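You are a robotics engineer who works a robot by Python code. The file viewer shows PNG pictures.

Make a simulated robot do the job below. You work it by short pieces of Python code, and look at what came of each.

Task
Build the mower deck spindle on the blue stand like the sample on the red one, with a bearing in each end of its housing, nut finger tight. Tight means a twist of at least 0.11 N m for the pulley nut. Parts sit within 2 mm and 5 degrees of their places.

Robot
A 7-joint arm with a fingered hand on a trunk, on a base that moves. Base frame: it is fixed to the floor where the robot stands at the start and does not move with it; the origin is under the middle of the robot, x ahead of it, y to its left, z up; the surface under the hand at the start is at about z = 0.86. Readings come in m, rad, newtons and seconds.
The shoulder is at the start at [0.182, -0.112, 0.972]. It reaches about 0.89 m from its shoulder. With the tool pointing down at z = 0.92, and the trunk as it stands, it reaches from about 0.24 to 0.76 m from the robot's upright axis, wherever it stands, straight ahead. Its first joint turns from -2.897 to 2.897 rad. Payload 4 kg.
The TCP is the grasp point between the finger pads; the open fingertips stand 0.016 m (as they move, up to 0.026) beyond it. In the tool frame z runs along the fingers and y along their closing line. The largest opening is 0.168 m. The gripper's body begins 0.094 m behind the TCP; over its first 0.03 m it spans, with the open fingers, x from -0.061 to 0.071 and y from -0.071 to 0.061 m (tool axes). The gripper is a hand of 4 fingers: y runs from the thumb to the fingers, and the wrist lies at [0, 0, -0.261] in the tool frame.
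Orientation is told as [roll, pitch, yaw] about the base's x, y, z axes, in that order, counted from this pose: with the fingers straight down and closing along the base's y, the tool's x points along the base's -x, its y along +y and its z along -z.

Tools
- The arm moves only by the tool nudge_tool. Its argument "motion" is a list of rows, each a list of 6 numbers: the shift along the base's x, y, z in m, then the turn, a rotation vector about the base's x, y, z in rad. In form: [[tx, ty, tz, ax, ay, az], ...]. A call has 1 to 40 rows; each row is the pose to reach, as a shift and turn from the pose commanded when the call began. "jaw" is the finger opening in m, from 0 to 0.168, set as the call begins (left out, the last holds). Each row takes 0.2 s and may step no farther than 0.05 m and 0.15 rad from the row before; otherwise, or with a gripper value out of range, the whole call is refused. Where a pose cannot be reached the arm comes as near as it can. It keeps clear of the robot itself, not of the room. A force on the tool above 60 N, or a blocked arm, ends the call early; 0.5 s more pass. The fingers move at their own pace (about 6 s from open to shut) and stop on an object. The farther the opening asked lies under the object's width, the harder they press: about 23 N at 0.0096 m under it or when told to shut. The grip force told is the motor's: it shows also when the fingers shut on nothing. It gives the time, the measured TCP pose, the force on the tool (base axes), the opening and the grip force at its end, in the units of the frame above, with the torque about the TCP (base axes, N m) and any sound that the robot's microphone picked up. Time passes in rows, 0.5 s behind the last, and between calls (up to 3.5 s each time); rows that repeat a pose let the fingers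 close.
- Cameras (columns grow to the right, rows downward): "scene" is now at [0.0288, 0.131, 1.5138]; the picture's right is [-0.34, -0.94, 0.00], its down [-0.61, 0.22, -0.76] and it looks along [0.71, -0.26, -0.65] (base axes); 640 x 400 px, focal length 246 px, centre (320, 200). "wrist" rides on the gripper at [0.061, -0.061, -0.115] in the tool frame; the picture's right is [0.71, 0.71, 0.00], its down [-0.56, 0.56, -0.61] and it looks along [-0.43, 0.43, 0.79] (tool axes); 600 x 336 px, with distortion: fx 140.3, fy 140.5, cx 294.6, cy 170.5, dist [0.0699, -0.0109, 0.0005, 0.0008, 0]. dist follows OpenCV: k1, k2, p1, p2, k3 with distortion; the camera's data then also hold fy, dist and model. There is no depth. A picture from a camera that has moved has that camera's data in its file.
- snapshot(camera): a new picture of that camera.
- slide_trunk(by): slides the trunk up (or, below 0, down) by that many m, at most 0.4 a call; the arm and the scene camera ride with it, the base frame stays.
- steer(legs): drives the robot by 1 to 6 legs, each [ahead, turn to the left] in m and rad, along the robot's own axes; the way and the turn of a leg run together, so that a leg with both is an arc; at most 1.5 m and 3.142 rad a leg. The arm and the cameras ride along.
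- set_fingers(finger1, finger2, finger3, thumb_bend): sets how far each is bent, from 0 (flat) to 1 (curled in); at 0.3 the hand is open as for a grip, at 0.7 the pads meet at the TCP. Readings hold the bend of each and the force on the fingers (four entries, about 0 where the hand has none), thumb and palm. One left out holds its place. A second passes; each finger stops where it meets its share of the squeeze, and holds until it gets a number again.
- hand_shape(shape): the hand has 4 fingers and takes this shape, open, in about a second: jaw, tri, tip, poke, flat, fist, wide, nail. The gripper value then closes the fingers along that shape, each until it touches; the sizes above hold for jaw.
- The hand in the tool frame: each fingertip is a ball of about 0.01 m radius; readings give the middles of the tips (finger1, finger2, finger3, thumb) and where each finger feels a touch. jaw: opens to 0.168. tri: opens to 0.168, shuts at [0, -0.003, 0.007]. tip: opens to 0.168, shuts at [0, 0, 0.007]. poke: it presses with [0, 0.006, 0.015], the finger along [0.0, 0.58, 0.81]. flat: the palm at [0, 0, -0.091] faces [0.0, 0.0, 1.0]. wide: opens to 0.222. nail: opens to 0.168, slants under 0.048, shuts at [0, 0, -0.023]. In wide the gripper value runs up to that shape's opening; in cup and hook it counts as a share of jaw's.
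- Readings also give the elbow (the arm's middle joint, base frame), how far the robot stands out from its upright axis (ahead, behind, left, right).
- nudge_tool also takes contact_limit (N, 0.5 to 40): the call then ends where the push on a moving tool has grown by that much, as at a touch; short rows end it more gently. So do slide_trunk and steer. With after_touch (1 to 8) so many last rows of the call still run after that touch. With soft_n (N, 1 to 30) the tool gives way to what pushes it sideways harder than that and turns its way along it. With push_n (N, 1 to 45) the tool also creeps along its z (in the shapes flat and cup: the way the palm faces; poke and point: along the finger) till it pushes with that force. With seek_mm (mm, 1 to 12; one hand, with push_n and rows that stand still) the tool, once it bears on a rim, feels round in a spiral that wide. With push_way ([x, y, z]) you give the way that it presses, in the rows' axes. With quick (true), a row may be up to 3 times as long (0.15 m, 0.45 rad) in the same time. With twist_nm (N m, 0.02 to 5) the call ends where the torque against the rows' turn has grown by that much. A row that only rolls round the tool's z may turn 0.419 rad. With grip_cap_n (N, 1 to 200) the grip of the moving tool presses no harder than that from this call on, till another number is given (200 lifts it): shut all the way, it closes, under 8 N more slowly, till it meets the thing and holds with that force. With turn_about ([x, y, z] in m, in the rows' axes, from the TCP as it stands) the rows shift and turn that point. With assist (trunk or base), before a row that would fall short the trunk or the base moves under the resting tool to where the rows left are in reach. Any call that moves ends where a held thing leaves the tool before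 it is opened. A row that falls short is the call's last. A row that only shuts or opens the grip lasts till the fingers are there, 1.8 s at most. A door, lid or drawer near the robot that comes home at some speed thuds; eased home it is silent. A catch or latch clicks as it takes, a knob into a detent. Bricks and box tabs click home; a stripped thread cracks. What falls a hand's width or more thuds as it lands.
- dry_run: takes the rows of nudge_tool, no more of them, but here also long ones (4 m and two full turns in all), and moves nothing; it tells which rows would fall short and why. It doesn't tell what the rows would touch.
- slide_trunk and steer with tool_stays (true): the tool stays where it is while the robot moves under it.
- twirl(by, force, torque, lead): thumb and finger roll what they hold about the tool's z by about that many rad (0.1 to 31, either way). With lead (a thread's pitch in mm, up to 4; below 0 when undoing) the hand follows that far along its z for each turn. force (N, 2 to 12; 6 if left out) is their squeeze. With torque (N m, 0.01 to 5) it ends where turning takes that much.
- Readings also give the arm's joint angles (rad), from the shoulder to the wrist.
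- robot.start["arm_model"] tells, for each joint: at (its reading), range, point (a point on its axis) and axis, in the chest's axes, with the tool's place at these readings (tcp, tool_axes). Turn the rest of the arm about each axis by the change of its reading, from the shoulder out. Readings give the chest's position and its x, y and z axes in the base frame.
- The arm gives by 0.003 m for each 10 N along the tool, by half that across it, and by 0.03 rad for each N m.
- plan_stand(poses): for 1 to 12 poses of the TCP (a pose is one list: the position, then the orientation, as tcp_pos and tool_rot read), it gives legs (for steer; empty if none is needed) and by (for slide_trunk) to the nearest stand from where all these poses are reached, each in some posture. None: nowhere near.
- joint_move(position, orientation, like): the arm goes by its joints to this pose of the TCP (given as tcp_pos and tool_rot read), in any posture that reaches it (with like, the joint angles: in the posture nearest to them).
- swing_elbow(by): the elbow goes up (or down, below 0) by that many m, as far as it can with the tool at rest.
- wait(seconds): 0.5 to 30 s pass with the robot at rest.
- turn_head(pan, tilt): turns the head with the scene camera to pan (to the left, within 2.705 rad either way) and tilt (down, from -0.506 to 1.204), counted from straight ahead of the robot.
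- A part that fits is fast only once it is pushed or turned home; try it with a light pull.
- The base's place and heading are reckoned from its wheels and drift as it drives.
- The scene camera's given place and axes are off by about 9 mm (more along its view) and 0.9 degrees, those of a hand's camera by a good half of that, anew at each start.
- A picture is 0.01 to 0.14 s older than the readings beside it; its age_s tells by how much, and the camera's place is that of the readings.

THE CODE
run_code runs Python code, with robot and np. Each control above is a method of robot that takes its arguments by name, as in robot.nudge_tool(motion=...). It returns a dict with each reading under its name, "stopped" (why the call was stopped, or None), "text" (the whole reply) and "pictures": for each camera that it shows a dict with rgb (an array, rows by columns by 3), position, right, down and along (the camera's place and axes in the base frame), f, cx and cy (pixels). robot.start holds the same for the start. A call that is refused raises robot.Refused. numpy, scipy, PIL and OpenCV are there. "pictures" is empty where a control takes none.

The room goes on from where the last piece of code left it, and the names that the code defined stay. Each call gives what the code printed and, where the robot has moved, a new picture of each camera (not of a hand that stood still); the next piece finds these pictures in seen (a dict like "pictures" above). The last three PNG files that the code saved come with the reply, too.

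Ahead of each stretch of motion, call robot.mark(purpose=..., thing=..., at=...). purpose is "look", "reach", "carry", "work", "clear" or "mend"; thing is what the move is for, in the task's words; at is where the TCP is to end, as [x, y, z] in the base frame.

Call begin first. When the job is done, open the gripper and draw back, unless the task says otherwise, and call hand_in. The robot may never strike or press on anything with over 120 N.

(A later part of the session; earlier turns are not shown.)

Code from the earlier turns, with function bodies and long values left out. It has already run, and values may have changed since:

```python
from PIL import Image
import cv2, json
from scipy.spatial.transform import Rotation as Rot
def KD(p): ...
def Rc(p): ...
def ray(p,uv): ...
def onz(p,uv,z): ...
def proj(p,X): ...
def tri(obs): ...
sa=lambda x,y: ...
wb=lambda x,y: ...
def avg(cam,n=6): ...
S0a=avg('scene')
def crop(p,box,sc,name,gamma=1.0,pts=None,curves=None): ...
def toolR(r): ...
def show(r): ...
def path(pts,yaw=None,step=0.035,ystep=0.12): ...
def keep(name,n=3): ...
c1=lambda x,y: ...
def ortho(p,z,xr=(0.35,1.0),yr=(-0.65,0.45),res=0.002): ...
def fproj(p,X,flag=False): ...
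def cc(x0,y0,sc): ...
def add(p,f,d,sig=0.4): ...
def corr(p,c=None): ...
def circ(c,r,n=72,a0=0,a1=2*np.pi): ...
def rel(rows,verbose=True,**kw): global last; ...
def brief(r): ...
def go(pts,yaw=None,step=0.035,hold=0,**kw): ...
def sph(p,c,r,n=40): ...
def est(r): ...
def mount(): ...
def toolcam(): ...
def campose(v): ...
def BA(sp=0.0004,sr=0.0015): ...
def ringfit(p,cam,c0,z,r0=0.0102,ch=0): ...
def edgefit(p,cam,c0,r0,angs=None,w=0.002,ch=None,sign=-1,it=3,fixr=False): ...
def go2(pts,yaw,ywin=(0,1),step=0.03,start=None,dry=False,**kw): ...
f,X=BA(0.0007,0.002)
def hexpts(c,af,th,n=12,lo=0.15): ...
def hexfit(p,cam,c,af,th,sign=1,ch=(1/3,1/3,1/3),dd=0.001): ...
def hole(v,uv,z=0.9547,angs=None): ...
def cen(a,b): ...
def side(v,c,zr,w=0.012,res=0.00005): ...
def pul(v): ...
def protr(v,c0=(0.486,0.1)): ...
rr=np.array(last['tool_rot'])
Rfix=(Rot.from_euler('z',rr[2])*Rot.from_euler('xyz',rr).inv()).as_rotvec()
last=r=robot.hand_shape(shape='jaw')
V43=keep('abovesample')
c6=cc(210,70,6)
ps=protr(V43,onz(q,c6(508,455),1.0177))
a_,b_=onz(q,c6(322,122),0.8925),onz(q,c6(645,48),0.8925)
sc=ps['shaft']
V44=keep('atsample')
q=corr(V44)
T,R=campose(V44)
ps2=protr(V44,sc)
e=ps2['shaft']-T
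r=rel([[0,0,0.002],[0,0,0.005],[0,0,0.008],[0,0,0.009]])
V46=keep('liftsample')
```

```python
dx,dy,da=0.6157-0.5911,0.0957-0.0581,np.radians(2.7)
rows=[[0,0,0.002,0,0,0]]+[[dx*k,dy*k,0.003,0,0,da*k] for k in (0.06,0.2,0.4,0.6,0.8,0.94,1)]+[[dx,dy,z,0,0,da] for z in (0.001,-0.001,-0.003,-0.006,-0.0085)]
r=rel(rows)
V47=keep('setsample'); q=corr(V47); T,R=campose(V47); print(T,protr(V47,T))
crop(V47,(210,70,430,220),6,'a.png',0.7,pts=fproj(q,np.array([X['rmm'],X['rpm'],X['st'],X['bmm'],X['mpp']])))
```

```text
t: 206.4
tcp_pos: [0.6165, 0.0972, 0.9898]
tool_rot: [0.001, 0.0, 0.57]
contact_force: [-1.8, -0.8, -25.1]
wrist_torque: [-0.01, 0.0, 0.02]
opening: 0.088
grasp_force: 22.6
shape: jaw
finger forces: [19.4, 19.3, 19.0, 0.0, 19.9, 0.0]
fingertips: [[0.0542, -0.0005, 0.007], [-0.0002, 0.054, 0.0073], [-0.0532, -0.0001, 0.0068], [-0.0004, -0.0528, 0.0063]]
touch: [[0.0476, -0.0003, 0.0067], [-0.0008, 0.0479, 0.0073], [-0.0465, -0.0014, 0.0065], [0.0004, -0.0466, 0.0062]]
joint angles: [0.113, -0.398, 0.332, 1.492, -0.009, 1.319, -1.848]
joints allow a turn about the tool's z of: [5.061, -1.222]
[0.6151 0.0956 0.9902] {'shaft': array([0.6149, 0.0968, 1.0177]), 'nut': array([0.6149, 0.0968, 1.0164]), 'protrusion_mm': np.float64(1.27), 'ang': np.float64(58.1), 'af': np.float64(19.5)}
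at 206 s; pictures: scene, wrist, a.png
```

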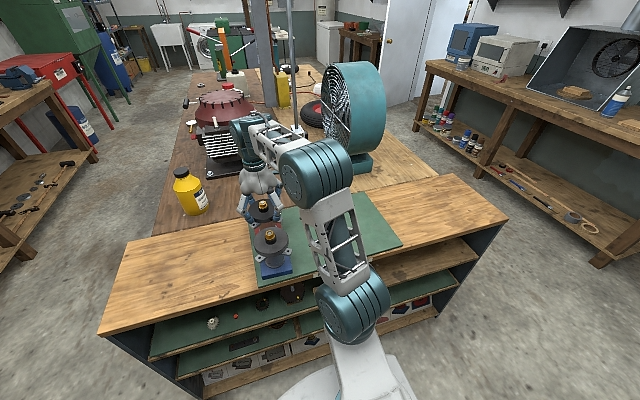

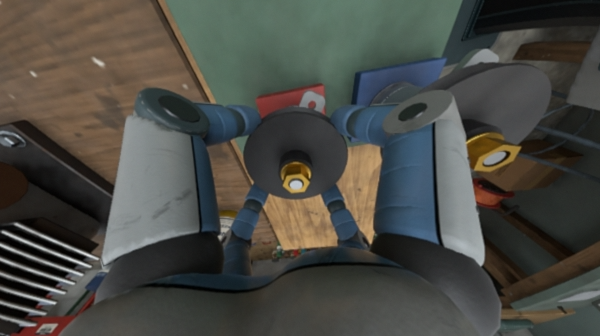

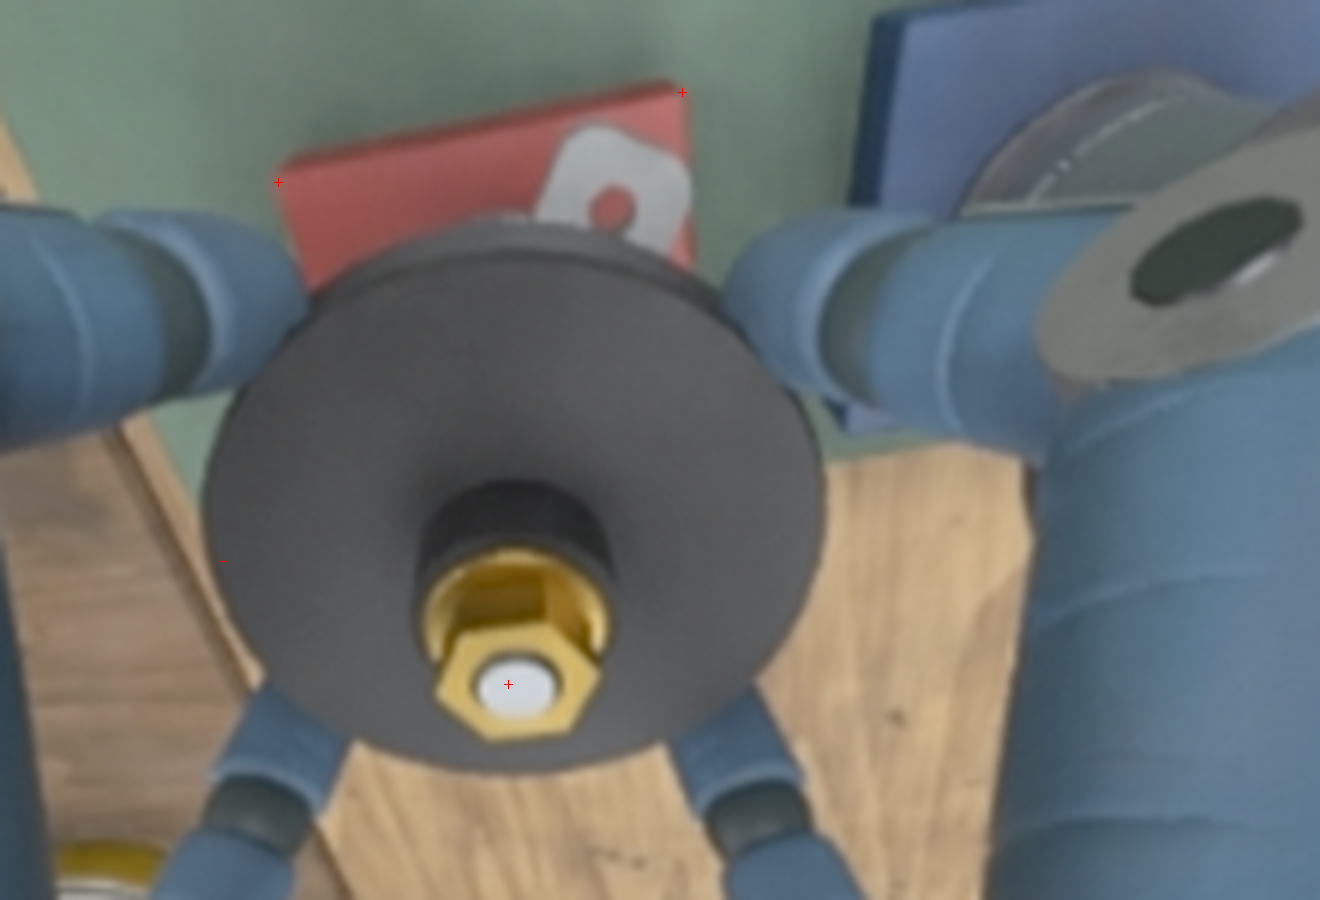

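```python
r=rel([[0,0,-0.001],[0,0,-0.002],[0,0,-0.0035],[0,0,-0.005],[0,0,-0.006]])
```

```text
t: 207.4
tcp_pos: [0.6162, 0.0963, 0.9874]
tool_rot: [0.003, 0.0, 0.57]
contact_force: [1.6, -0.1, -14.5]
wrist_torque: [0.03, 0.11, 0.02]
opening: 0.088
grasp_force: 22.8
shape: jaw
finger forces: [19.1, 19.3, 19.4, 0.0, 20.3, 0.0]
fingertips: [[0.0542, -0.0005, 0.007], [-0.0002, 0.054, 0.0073], [-0.0532, -0.0001, 0.0068], [-0.0004, -0.0528, 0.0063]]
touch: [[0.0483, 0.0013, 0.0081], [-0.001, 0.0479, 0.0069], [-0.0471, -0.001, 0.0075], [0.001, -0.0472, 0.0064]]
joint angles: [0.115, -0.396, 0.335, 1.492, -0.016, 1.314, -1.845]
joints allow a turn about the tool's z of: [5.061, -1.222]
at 207 s; pictures: scene, wrist
```

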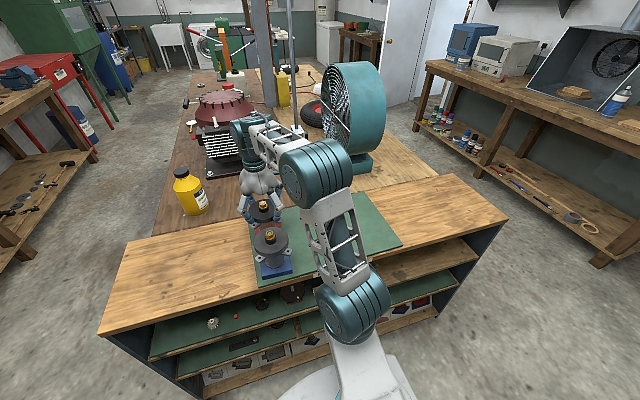

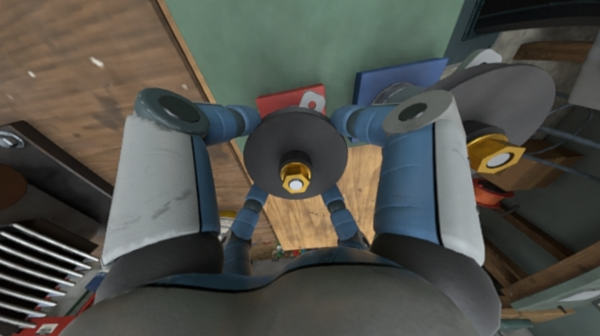

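```python
robot.mark(purpose='clear',thing='sample on the red stand',at=[0.6157,0.096,1.045])
r=rel([[0,0,-0.002],[0,0,-0.003],[0,0,-0.003]],jaw=0.112,verbose=False); print(r['tcp_pos'],r['opening'],r['contact_force'],r['finger forces'])
V48=keep('samplerel'); print(protr(V48,campose(V48)[0]))
if r['opening']>0.105:
    r=rel([[0,0,0.012],[0,0,0.033],[0,0,0.052],[-0.002,0,0.06]],verbose=False); print(r['tcp_pos'])
    robot.mark(purpose='reach',thing='pulley nut',at=[0.4862,0.0995,1.0215])
    r=go2([[0.55,0.098,1.058],[0.4862,0.0995,1.045]],np.radians(86.5),step=0.022,start=r['tcp_pos'],jaw=0.036)
    V49=keep('abovenut2'); q=corr(V49); T,R=campose(V49); pn=protr(V49); print(T,pn)
    crop(V49,(245,95,345,195),10,'a.png',0.7)
crop(V48,(455,110,540,190),11,'b.png',0.6)
```

```text
[0.6164, 0.0965, 0.9796] 0.1124 [0.3, 0.1, 0.2] [0.1, 0.0, 0.0, 0.1, 0.0, 0.0]
{'shaft': array([0.6164, 0.0956, 1.0177]), 'nut': array([0.6164, 0.0956, 1.0164]), 'protrusion_mm': np.float64(1.29), 'ang': np.float64(58.0), 'af': np.float64(19.13)}
[0.6143, 0.0951, 1.0416]
t: 212.8
tcp_pos: [0.4857, 0.101, 1.0435]
tool_rot: [-0.001, -0.005, 1.513]
contact_force: [0.7, 0.6, 0.1]
wrist_torque: [0.0, -0.01, 0.02]
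opening: 0.0358
grasp_force: 0.0
shape: jaw
finger forces: [0.0, 0.0, 0.0, 0.0, 0.1, 0.0]
fingertips: [[0.028, 0.0004, 0.0066], [-0.0005, 0.0271, 0.0066], [-0.026, -0.0005, 0.0066], [-0.0007, -0.027, 0.0061]]
joint angles: [0.243, -0.73, -0.096, 1.836, -0.009, 1.4, -2.588]
joints allow a turn about the tool's z of: [6.109, -0.524]
[0.4864 0.1029 1.0431] {'shaft': array([0.4868, 0.1021, 1.0177]), 'nut': array([0.4867, 0.1021, 1.0183]), 'protrusion_mm': np.float64(-0.61), 'ang': np.float64(41.1), 'af': np.float64(19.68)}
at 213 s; pictures: scene, wrist, a.png, b.png
```

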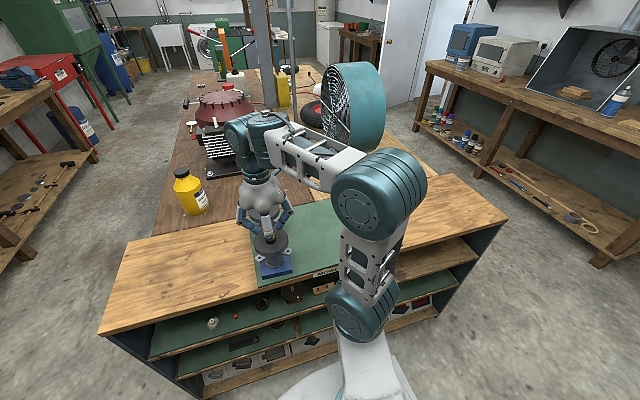

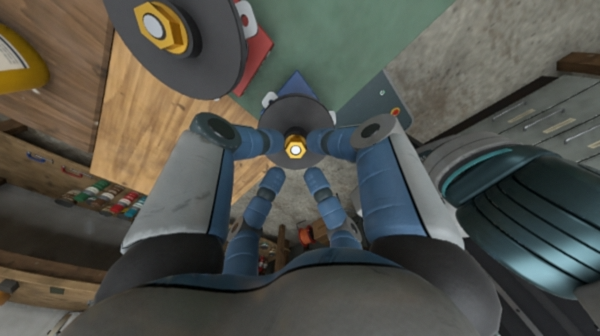

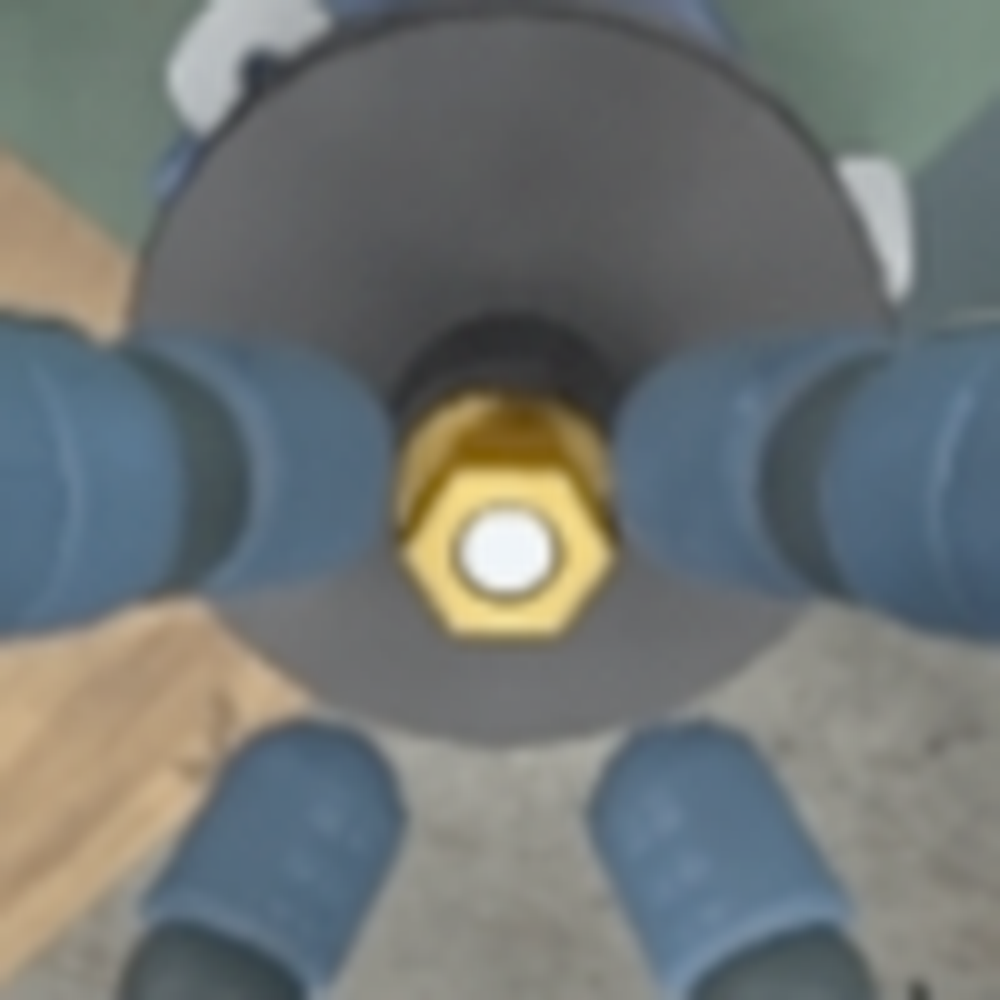

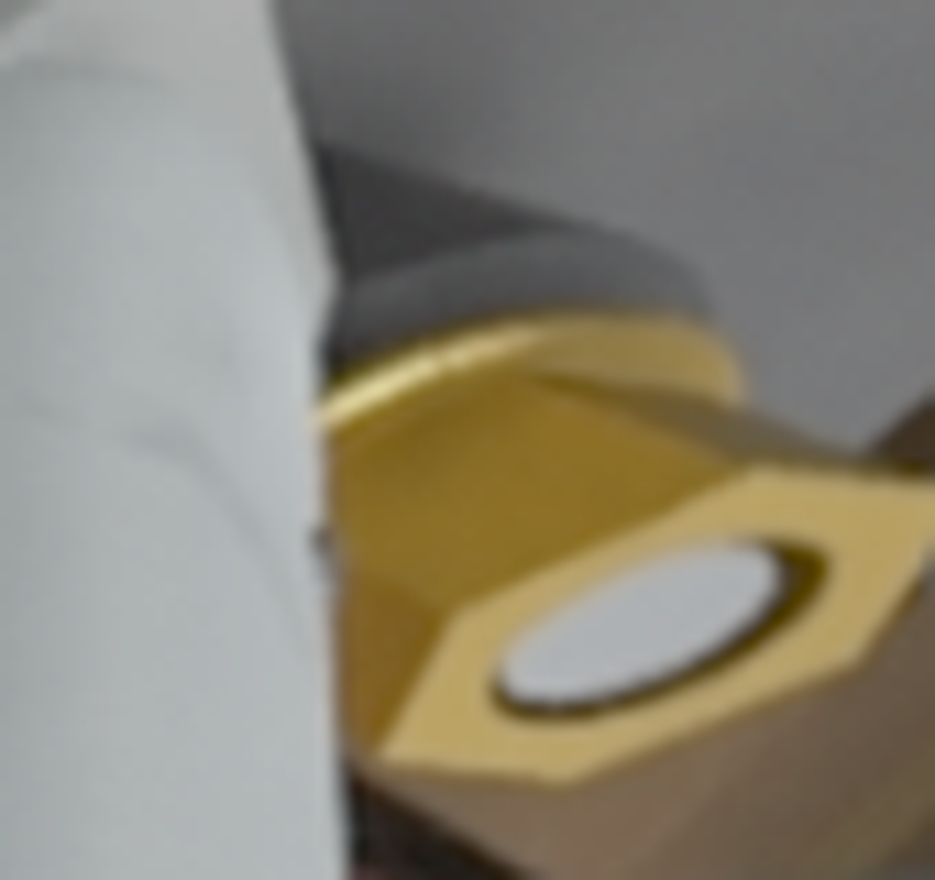

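```python
d=np.r_[pn['shaft'][:2],1.0212]-T
r=rel([[d[0],d[1],d[2]*k] for k in (0.25,0.6,0.87,1.0)],jaw=0.030,verbose=False); print(r['tcp_pos'],r['contact_force'])
V50=keep('atnut2'); T,R=campose(V50); pn=protr(V50,T); print(T,pn)
e=np.r_[pn['shaft'][:2],1.0212]-T
r=rel([list(e)]*4,jaw=0.004,grip_cap_n=10)
V51=keep('gripnut2'); print(campose(V51)[0]); crop(V51,(265,120,325,190),13,'a.png',0.7)
```

```text
[0.4865, 0.098, 1.0243] [0.6, -0.8, -0.7]
[0.4888 0.0994 1.0221] {'shaft': array([0.4888, 0.1001, 1.0177]), 'nut': array([0.4887, 0.1001, 1.0185]), 'protrusion_mm': np.float64(-0.78), 'ang': np.float64(40.5), 'af': np.float64(19.74)}
t: 215.1
tcp_pos: [0.4858, 0.1012, 1.0216]
tool_rot: [0.0, -0.003, 1.512]
contact_force: [0.5, -1.3, -0.4]
mean force: [0.42, -1.67, 1.6]
wrist_torque: [-0.02, 0.04, -0.04]
opening: 0.017
grasp_force: 6.9
shape: jaw
finger forces: [7.4, 7.2, 7.6, 0.0, 5.6, 0.0]
fingertips: [[0.0168, 0.0004, 0.0069], [-0.0002, 0.0167, 0.0071], [-0.0177, -0.0002, 0.0063], [-0.0001, -0.0173, 0.0055]]
touch: [[0.0112, -0.0023, 0.0075], [-0.0017, 0.011, 0.0074], [-0.0099, 0.0023, 0.0064], [0.0017, -0.0098, 0.0058]]
joint angles: [0.253, -0.742, -0.086, 1.902, -0.007, 1.325, -2.587]
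joints allow a turn about the tool's z of: [6.109, -0.524]
[0.4872 0.1015 1.0206]
at 215 s; pictures: scene, wrist, a.png
```

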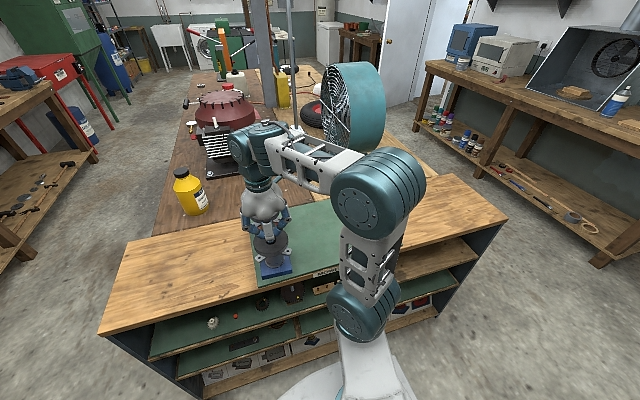

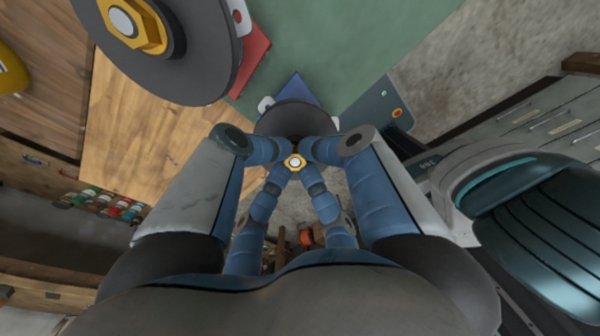

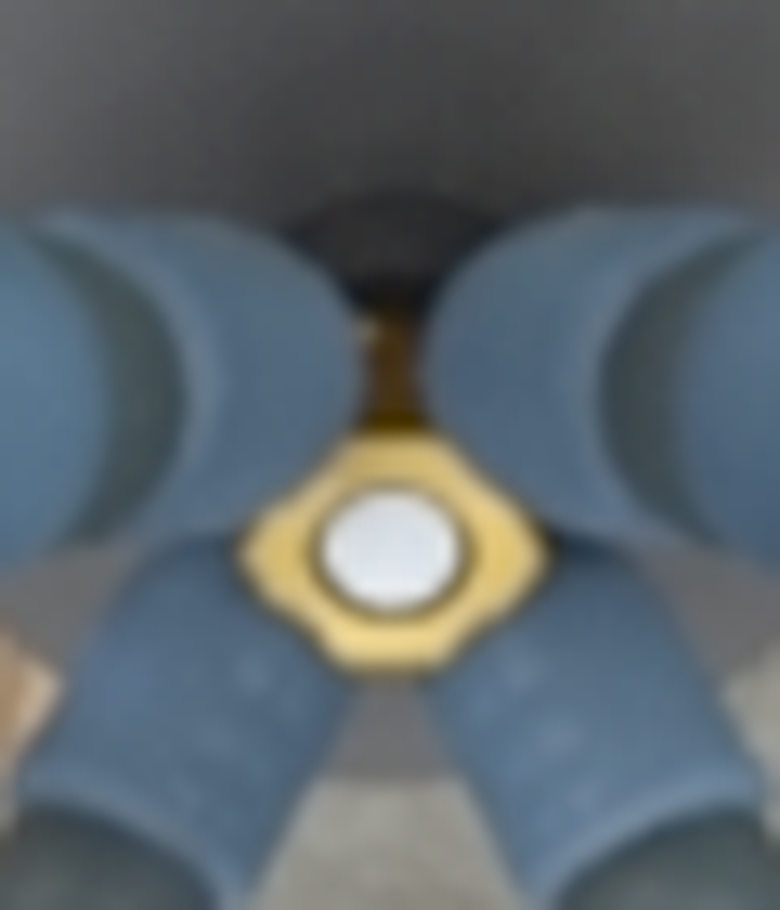

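```python
robot.mark(purpose='work',thing='pulley nut',at=[0.4862,0.1005,1.020])
def turnrows(a,n,dz=0,dxy=(0,0)):
    t=np.arange(1,n+1)/n; e=0.6*t+0.4*(3*t*t-2*t**3)
    return [[dxy[0],dxy[1],dz*x,0,0,a*x] for x in e]
try: r=rel(turnrows(-5.236,22,-0.001,(0,-0.0005)),twist_nm=0.13)
except robot.Refused as ex:
    print(ex); r=rel([[0,-0.0005,-0.001*i/38,0,0,-5.236*i/38] for i in range(1,39)],twist_nm=0.13)
V52=keep('stroke1'); T,R=campose(V52); print(T,protr(V52,T)); crop(V52,(265,120,325,190),13,'a.png',0.7)
```

```text
t: 220.8
tcp_pos: [0.4853, 0.0998, 1.0201]
tool_rot: [-0.001, -0.001, 2.564]
contact_force: [-0.5, 1.0, -2.9]
wrist_torque: [0.04, 0.04, 0.04]
opening: 0.0191
grasp_force: 9.8
shape: jaw
finger forces: [7.2, 7.5, 9.4, 0.0, 6.5, 0.0]
fingertips: [[0.017, 0.0008, 0.0062], [0.0, 0.0173, 0.0062], [-0.0175, 0.0012, 0.0061], [0.0008, -0.0167, 0.0058]]
touch: [[0.0106, -0.0018, 0.0064], [-0.0028, 0.0105, 0.0066], [-0.0098, 0.0016, 0.0061], [0.0015, -0.0102, 0.0048]]
joint angles: [-0.494, 0.424, -0.161, 1.981, -0.009, 1.321, 2.227]
joints allow a turn about the tool's z of: [0.873, -5.76]
[0.4889 0.1032 1.0186] {'shaft': array([0.4897, 0.104 , 1.0177]), 'nut': array([0.4897, 0.1039, 1.0172]), 'protrusion_mm': np.float64(0.48), 'ang': np.float64(42.2), 'af': np.float64(18.79)}
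at 221 s; pictures: scene, wrist, a.png
```

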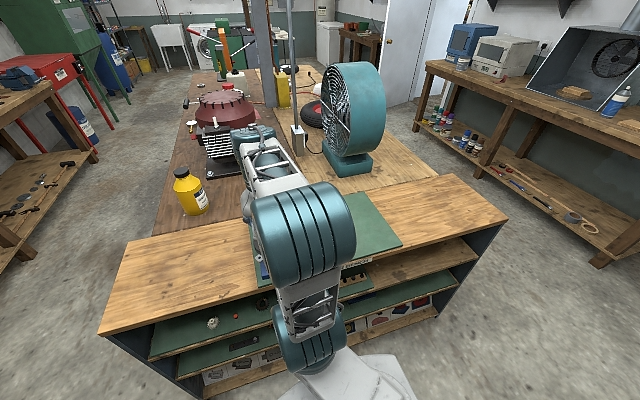

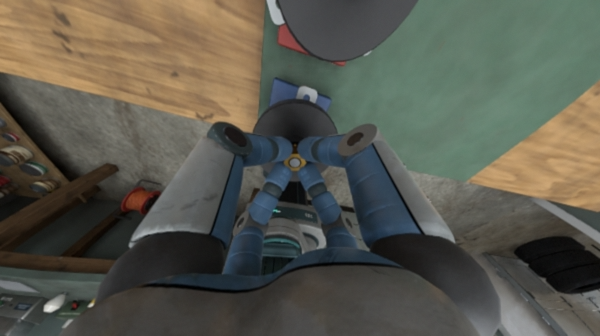

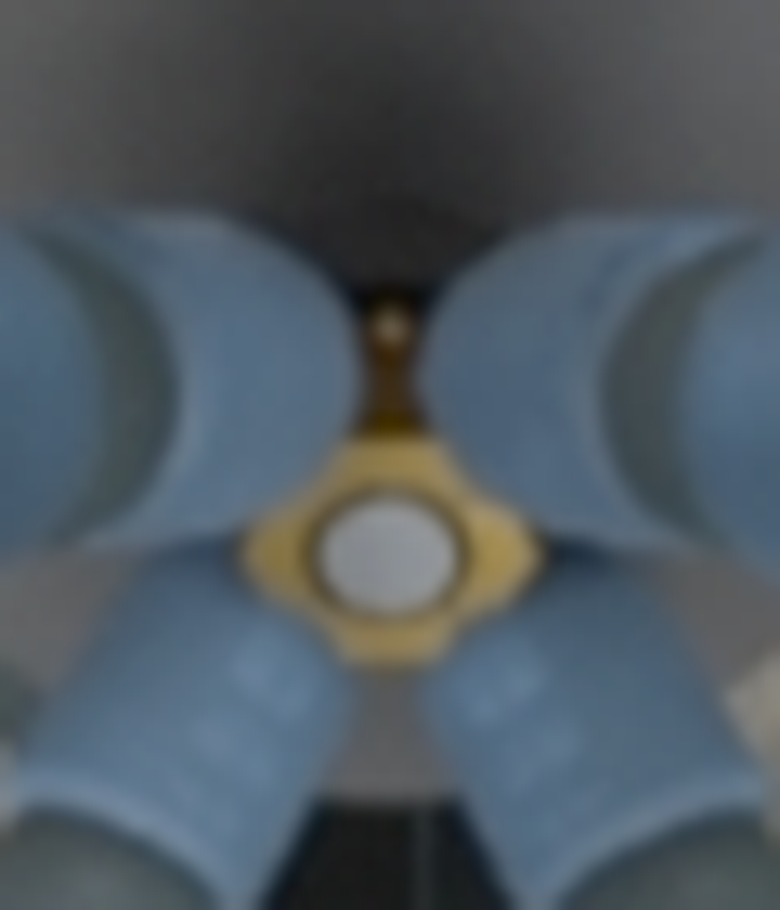

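```python
r=rel([[0,0,0]],jaw=0.031,verbose=False); print(r['opening'],r['finger forces'])
r=rel(turnrows(4.189,13),verbose=False); print(r['tcp_pos'],r['tool_rot'],r['stopped'],r['joint angles'])
V53=keep('back1'); T,R=campose(V53); pn=protr(V53,T); print(T,pn)
e=np.r_[pn['shaft'][:2]-T[:2],0]; print(e)
r=rel([list(e)]*4,jaw=0.004)
V54=keep('grip3'); print(campose(V54)[0]); crop(V53,(265,120,325,190),13,'a.png',0.7)
```

```text
0.0306 [0.1, 0.0, 0.1, 0.1, 0.0, 0.1]
[0.4865, 0.0987, 1.0209] [0.0, -0.001, 0.468] None [0.12, -0.548, -0.134, 1.951, 0.0, 1.325, -1.613]
[0.4859 0.0991 1.0208] {'shaft': array([0.4853, 0.099 , 1.0177]), 'nut': array([0.4853, 0.099 , 1.0175]), 'protrusion_mm': np.float64(0.23), 'ang': np.float64(42.8), 'af': np.float64(19.58)}
[-0.0006 -0.0001  0.    ]
t: 227.4
tcp_pos: [0.4855, 0.1002, 1.0199]
tool_rot: [-0.001, 0.0, 0.464]
contact_force: [0.9, -0.5, -0.1]
mean force: [2.11, -0.56, 0.22]
wrist_torque: [0.02, 0.0, 0.03]
opening: 0.0143
grasp_force: 10.1
shape: jaw
finger forces: [9.0, 10.7, 8.8, 0.1, 11.4, 0.0]
fingertips: [[0.0171, 0.0, 0.0074], [-0.0002, 0.0175, 0.0083], [-0.0165, -0.0002, 0.0055], [-0.0004, -0.0159, 0.0064]]
touch: [[0.0094, -0.0014, 0.0073], [-0.0017, 0.0114, 0.0078], [-0.0114, 0.0021, 0.0058], [0.002, -0.0099, 0.0064]]
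joint angles: [0.119, -0.548, -0.14, 1.957, -0.002, 1.323, -1.604]
joints allow a turn about the tool's z of: [5.061, -1.571]
[0.4844 0.0998 1.0216]
at 227 s; pictures: scene, wrist, a.png
```

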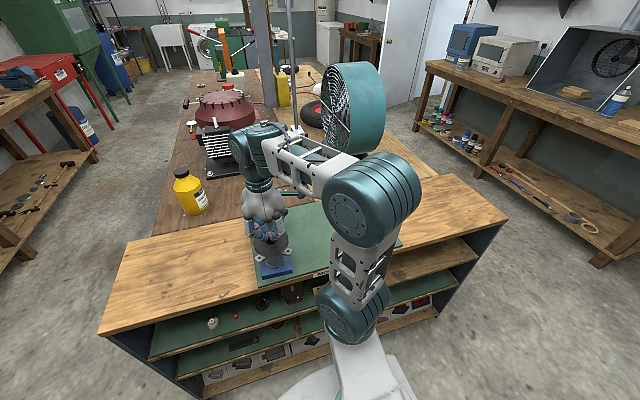

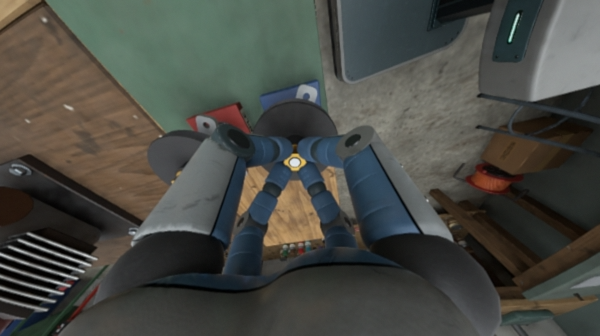

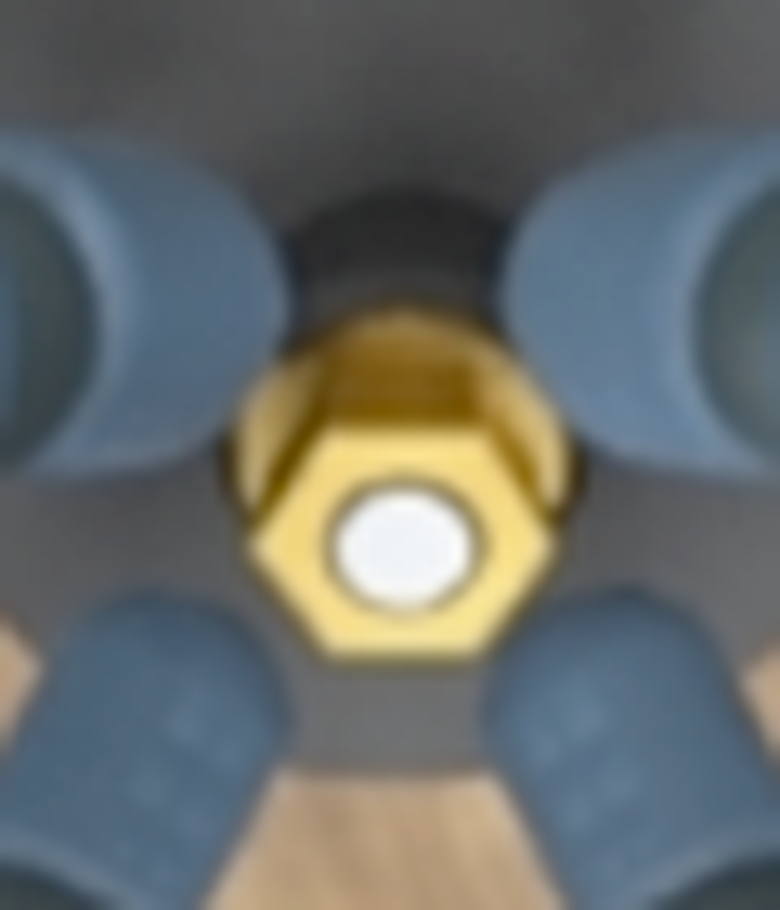

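```python
r=rel([[0.0003,0,-0.0007*i/40,0,0,-4.712*i/40] for i in range(1,41)],twist_nm=0.12)
V55=keep('stroke2'); T,R=campose(V55); print(T,protr(V55,T)); crop(V55,(265,120,325,190),13,'a.png',0.7)
```

```text
t: 234.3
tcp_pos: [0.4853, 0.0999, 1.0205]
tool_rot: [0.004, -0.003, 3.113]
contact_force: [0.1, 0.1, -0.3]
wrist_torque: [0.02, -0.04, 0.12]
opening: 0.0148
grasp_force: 9.5
shape: jaw
finger forces: [8.8, 11.9, 9.4, 0.1, 12.0, 0.0]
fingertips: [[0.0163, 0.0, 0.0072], [-0.0002, 0.0175, 0.0083], [-0.0165, -0.0002, 0.0055], [-0.0001, -0.0179, 0.0067]]
touch: [[0.0092, -0.0005, 0.0067], [-0.002, 0.0111, 0.0075], [-0.0101, 0.0011, 0.0058], [0.0008, -0.0107, 0.0076]]
joint angles: [-0.424, 0.305, -0.173, 1.995, 0.009, 1.323, 1.709]
joints allow a turn about the tool's z of: [1.396, -5.061]
stopped in row 32: the torque grew by the amount asked; the commanded pose is now the measured one
[0.4882 0.1036 1.0202] {'shaft': array([0.4875, 0.1039, 1.0177]), 'nut': array([0.4878, 0.1037, 1.0164]), 'protrusion_mm': np.float64(1.35), 'ang': np.float64(2.9), 'af': np.float64(17.96)}
at 234 s; pictures: scene, wrist, a.png
```

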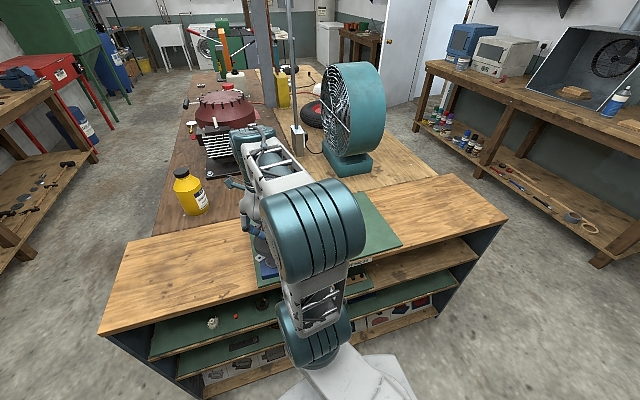

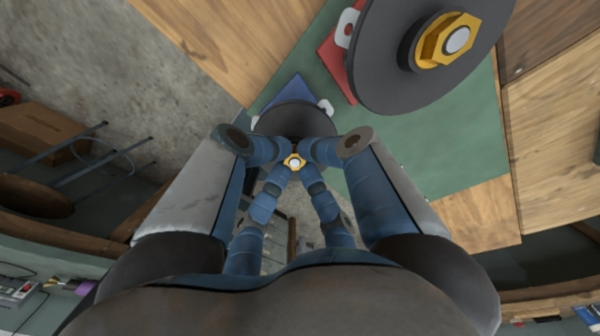

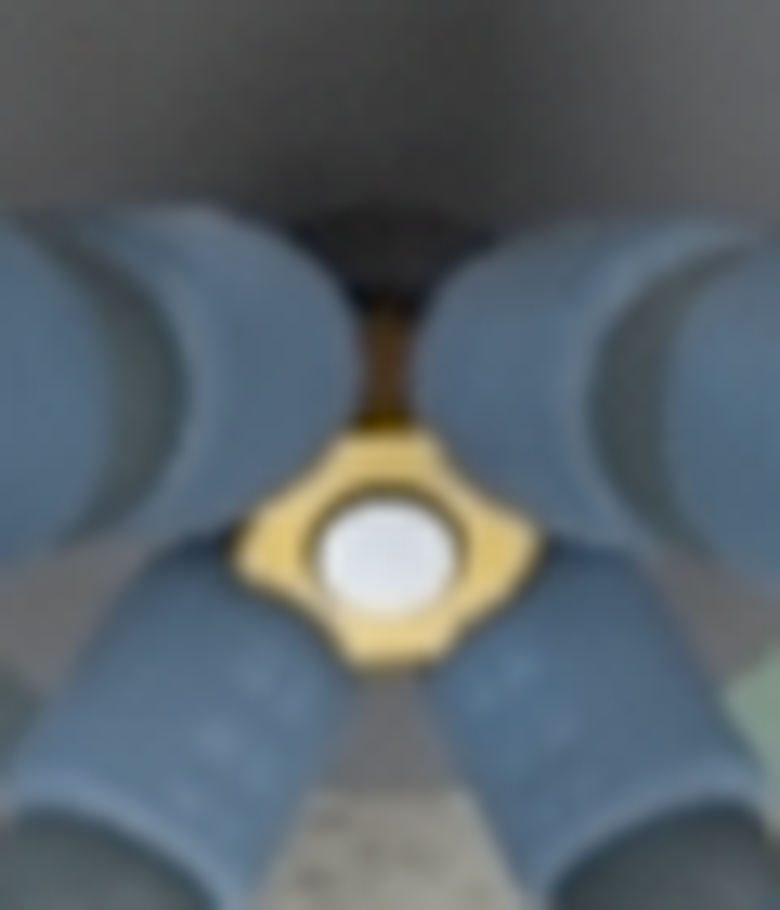

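```python
r=rel([[0,0,0,0,0,-0.02*i] for i in range(1,16)],twist_nm=0.12,grip_cap_n=14)
V56=keep('tight'); T,R=campose(V56); print(T,protr(V56,T)); crop(V56,(235,60,355,190),8,'a.png',0.7,pts=fproj(corr(V56),X['bpm']+X['bmp']-X['bmm']))
```

```text
t: 237.6
tcp_pos: [0.4853, 0.1, 1.0202]
tool_rot: [0.005, 0.003, 2.972]
contact_force: [0.6, -0.8, -0.3]
wrist_torque: [-0.02, 0.02, 0.23]
opening: 0.0152
grasp_force: 13.7
shape: jaw
finger forces: [11.3, 17.1, 12.4, 0.0, 16.5, 0.0]
fingertips: [[0.0163, 0.0, 0.0072], [-0.0002, 0.0175, 0.0083], [-0.0165, -0.0002, 0.0055], [-0.0001, -0.017, 0.0052]]
touch: [[0.0101, -0.0013, 0.0069], [-0.0008, 0.0112, 0.0069], [-0.0091, 0.0018, 0.0062], [0.0011, -0.0112, 0.006]]
joint angles: [-0.449, 0.335, -0.169, 1.993, 0.023, 1.319, 1.833]
joints allow a turn about the tool's z of: [1.222, -5.236]
stopped in row 9: the torque grew by the amount asked; the commanded pose is now the measured one
[0.4869 0.103  1.0193] {'shaft': array([0.4867, 0.1036, 1.0177]), 'nut': array([0.4869, 0.1033, 1.0165]), 'protrusion_mm': np.float64(1.24), 'ang': np.float64(54.7), 'af': np.float64(17.83)}
at 238 s; pictures: scene, wrist, a.png
```

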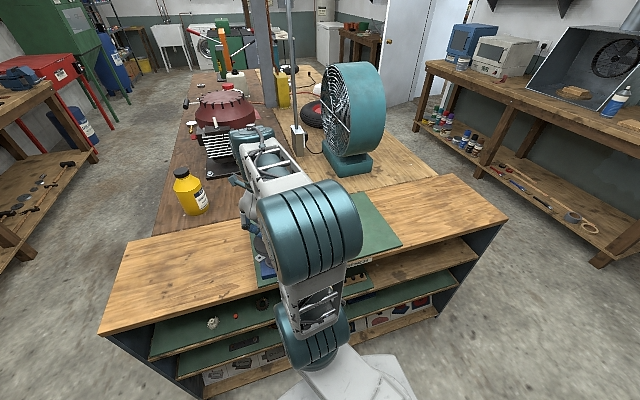

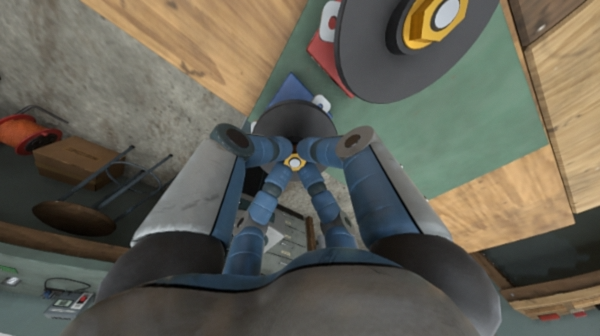

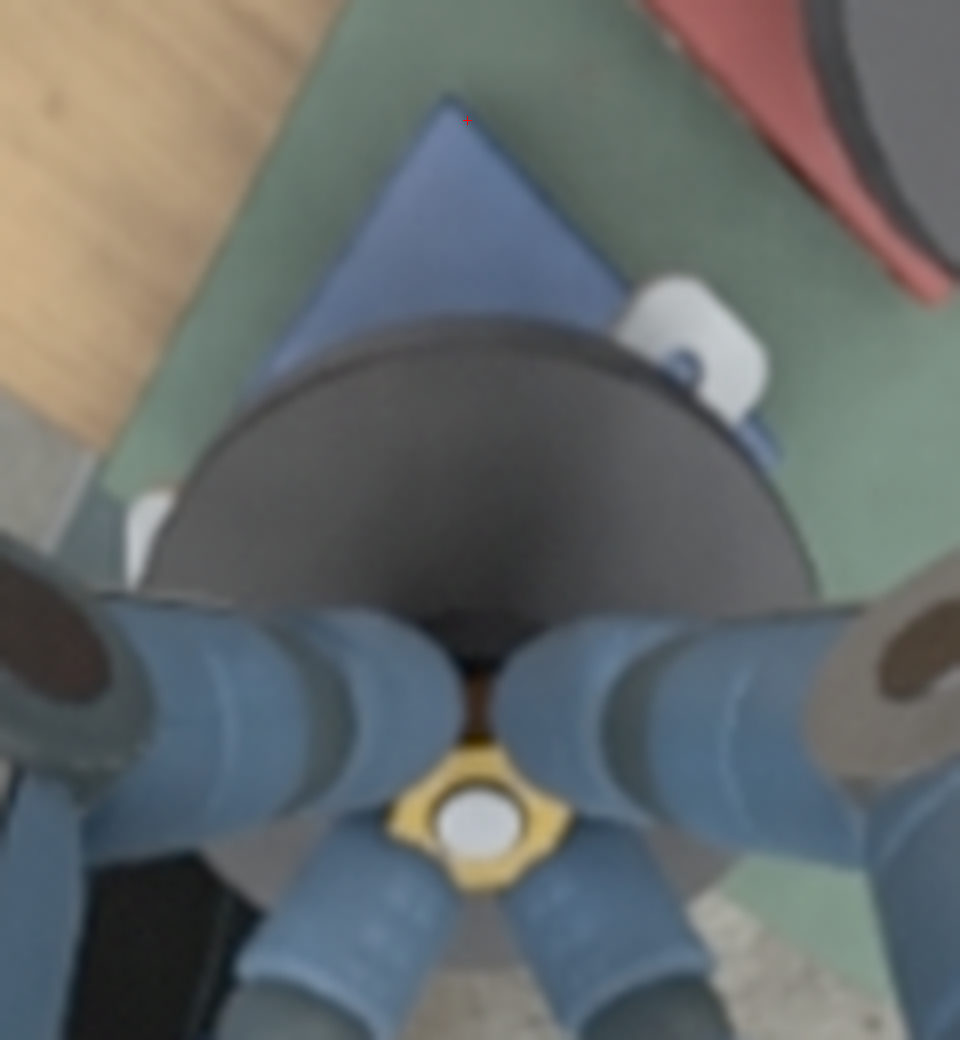

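```python
robot.mark(purpose='clear',thing='pulley nut',at=[0.44,-0.09,1.13])
r=rel([[0,0,0]],jaw=0.045,verbose=False); print(r['opening'],r['finger forces'],r['wrist_torque'])
V57=keep('final_near'); T,R=campose(V57); print(protr(V57,T)); crop(V57,(235,60,355,190),8,'a.png',0.7)
r=go2([[0.485,0.10,1.07],[0.47,0.03,1.118],[0.44,-0.09,1.13]],last['tool_rot'][2],step=0.03,start=last['tcp_pos'],jaw=0.09)
Sf=avg('scene',4)
crop(Sf,(235,185,315,290),8,'f.png',0.8); crop(S0a,(235,185,315,290),8,'g.png',0.8)
Image.fromarray(np.hstack([np.array(Image.open('g.png')),np.array(Image.open('f.png'))])).save('b.png')
import os; os.remove('f.png'); os.remove('g.png')
```

```text
0.0464 [0.0, 0.1, 0.1, 0.0, 0.0, 0.0] [-0.01, -0.02, 0.01]
{'shaft': array([0.486 , 0.1029, 1.0177]), 'nut': array([0.486 , 0.1029, 1.0167]), 'protrusion_mm': np.float64(0.97), 'ang': np.float64(14.2), 'af': np.float64(19.47)}
t: 241.8
tcp_pos: [0.4404, -0.0928, 1.1298]
tool_rot: [0.002, 0.002, 2.965]
contact_force: [-0.7, -0.7, 0.0]
wrist_torque: [0.02, 0.02, 0.03]
opening: 0.0899
grasp_force: 0.0
shape: jaw
finger forces: [0.0, 0.0, 0.0, 0.0, 0.0, 0.1]
fingertips: [[0.0541, 0.0001, 0.0074], [0.0, 0.0541, 0.0065], [-0.0543, -0.0005, 0.0069], [0.0002, -0.055, 0.0057]]
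joint angles: [-0.169, 0.677, -0.262, 1.695, -0.019, 1.707, 1.258]
joints allow a turn about the tool's z of: [1.745, -4.887]
at 242 s; pictures: scene, wrist, a.png, b.png
```

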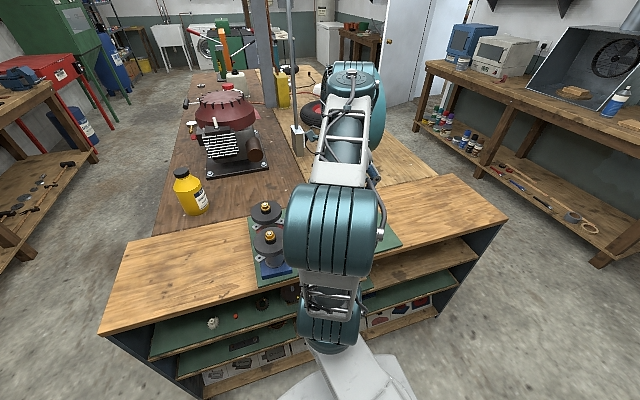

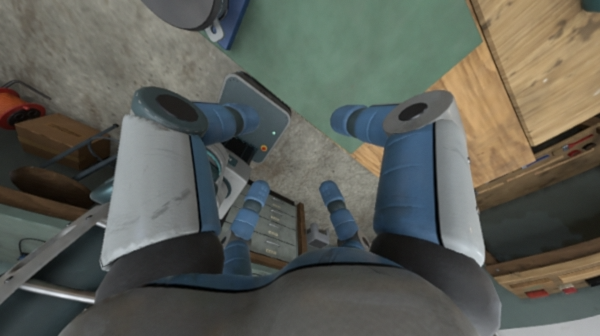

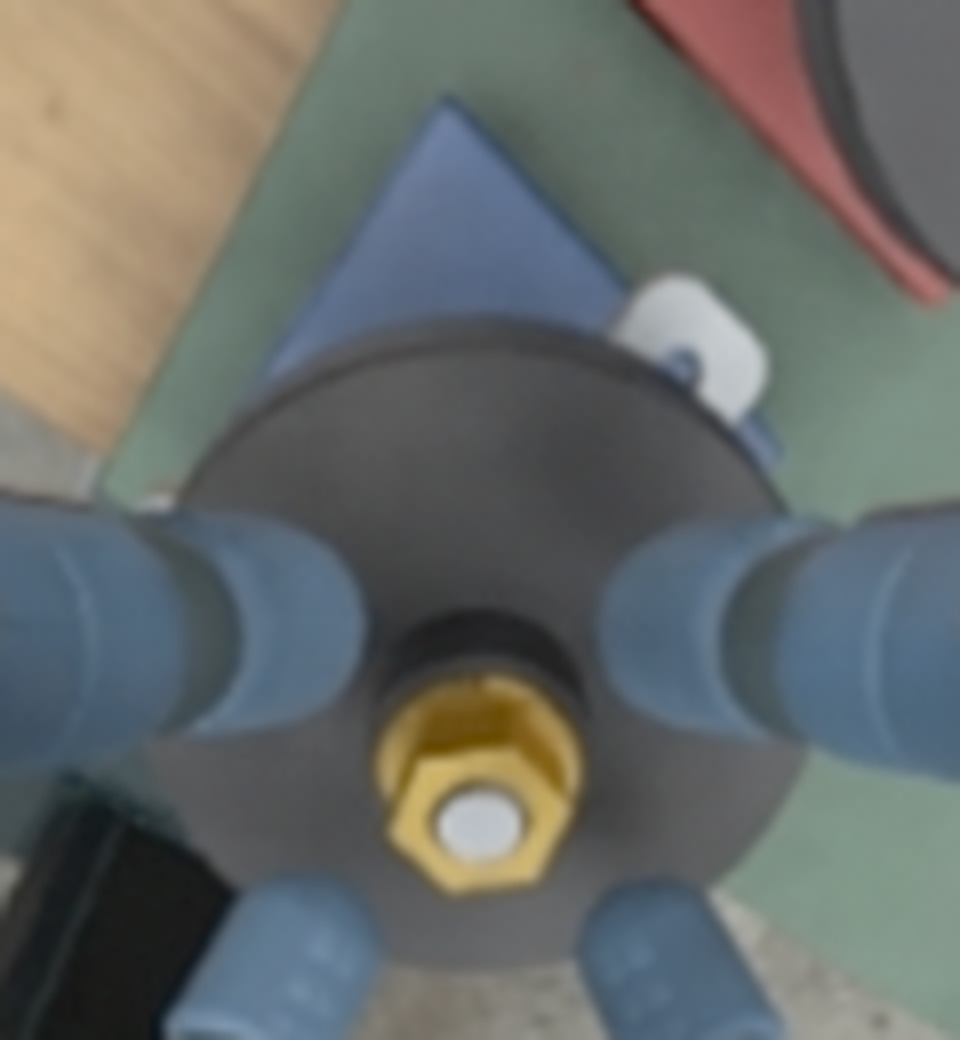

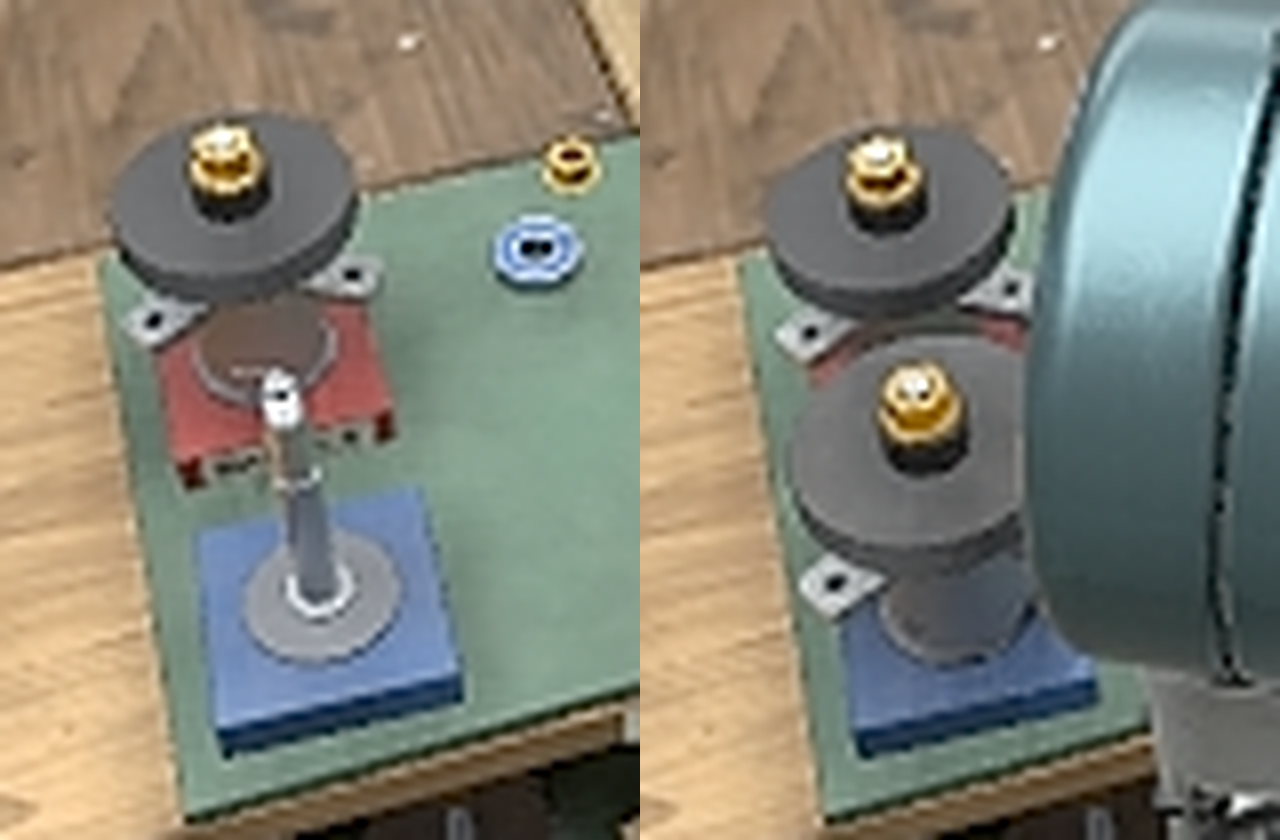

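```python
for v,uv in ((V49,(153,26)),(V51,(122,21)),(V55,(457,39)),(V56,(446,13))):
    print(v['name'],onz(corr(v),uv,1.0177))
c8=cc(235,185,8)
a=onz(corr(S0a),c8(352,274),0.9547); b=onz(corr(Sf),c8(1010-640,287),0.9547)
a2=onz(corr(S0a),c8(154,320),0.9547); b2_=onz(corr(Sf),c8(810-640,332),0.9547)
print(b-a,b2_-a2,np.degrees(np.arctan2(*(a2-a)[1::-1])),np.degrees(np.arctan2(*(b2_-b)[1::-1])))
print('blue corner',onz(corr(Sf),c8(856-640,729),0.8925)-onz(corr(S0a),c8(219,729),0.8925))
```

```text
abovenut2 [0.6153 0.0977 1.0177]
gripnut2 [0.6152 0.0963 1.0177]
stroke2 [0.61   0.0962 1.0177]
tight [0.6069 0.0947 1.0177]
[-0.0092 -0.0051  0.    ] [-0.0082 -0.0048  0.    ] 88.72720388491268 87.98031677768158
blue corner [0.0006 0.001  0.    ]
at 242 s; pictures: none, as the robot has not moved
```

```python
robot.wait(seconds=3)
Sg=avg('scene',4)
def shift(a,b,box):
    A=a['f32'].mean(2)[box[1]:box[3],box[0]:box[2]].astype(np.float32);B=b['f32'].mean(2)[box[1]:box[3],box[0]:box[2]].astype(np.float32)
    return cv2.findTransformECC(A,B,np.eye(2,3,dtype=np.float32),cv2.MOTION_TRANSLATION,(3,100,1e-6),None,1)[1][:,2]
print('sample px',shift(Sf,Sg,(252,201,281,222)),'build px',shift(Sf,Sg,(252,228,282,262)))
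print('vs start: bottle',shift(S0a,Sg,(170,165,210,218)),'engine',shift(S0a,Sg,(192,90,268,180)),'blue stand',shift(S0a,Sg,(259,272,285,281)))
crop(Sg,(235,185,315,290),8,'a.png',0.8)
```

```text
sample px [ 0.06   -0.0071] build px [ 0.0685 -0.0056]
vs start: bottle [0.0758 0.068 ] engine [0.1448 0.0848] blue stand [0.1419 0.1227]
at 245 s; pictures: scene, wrist, a.png
```

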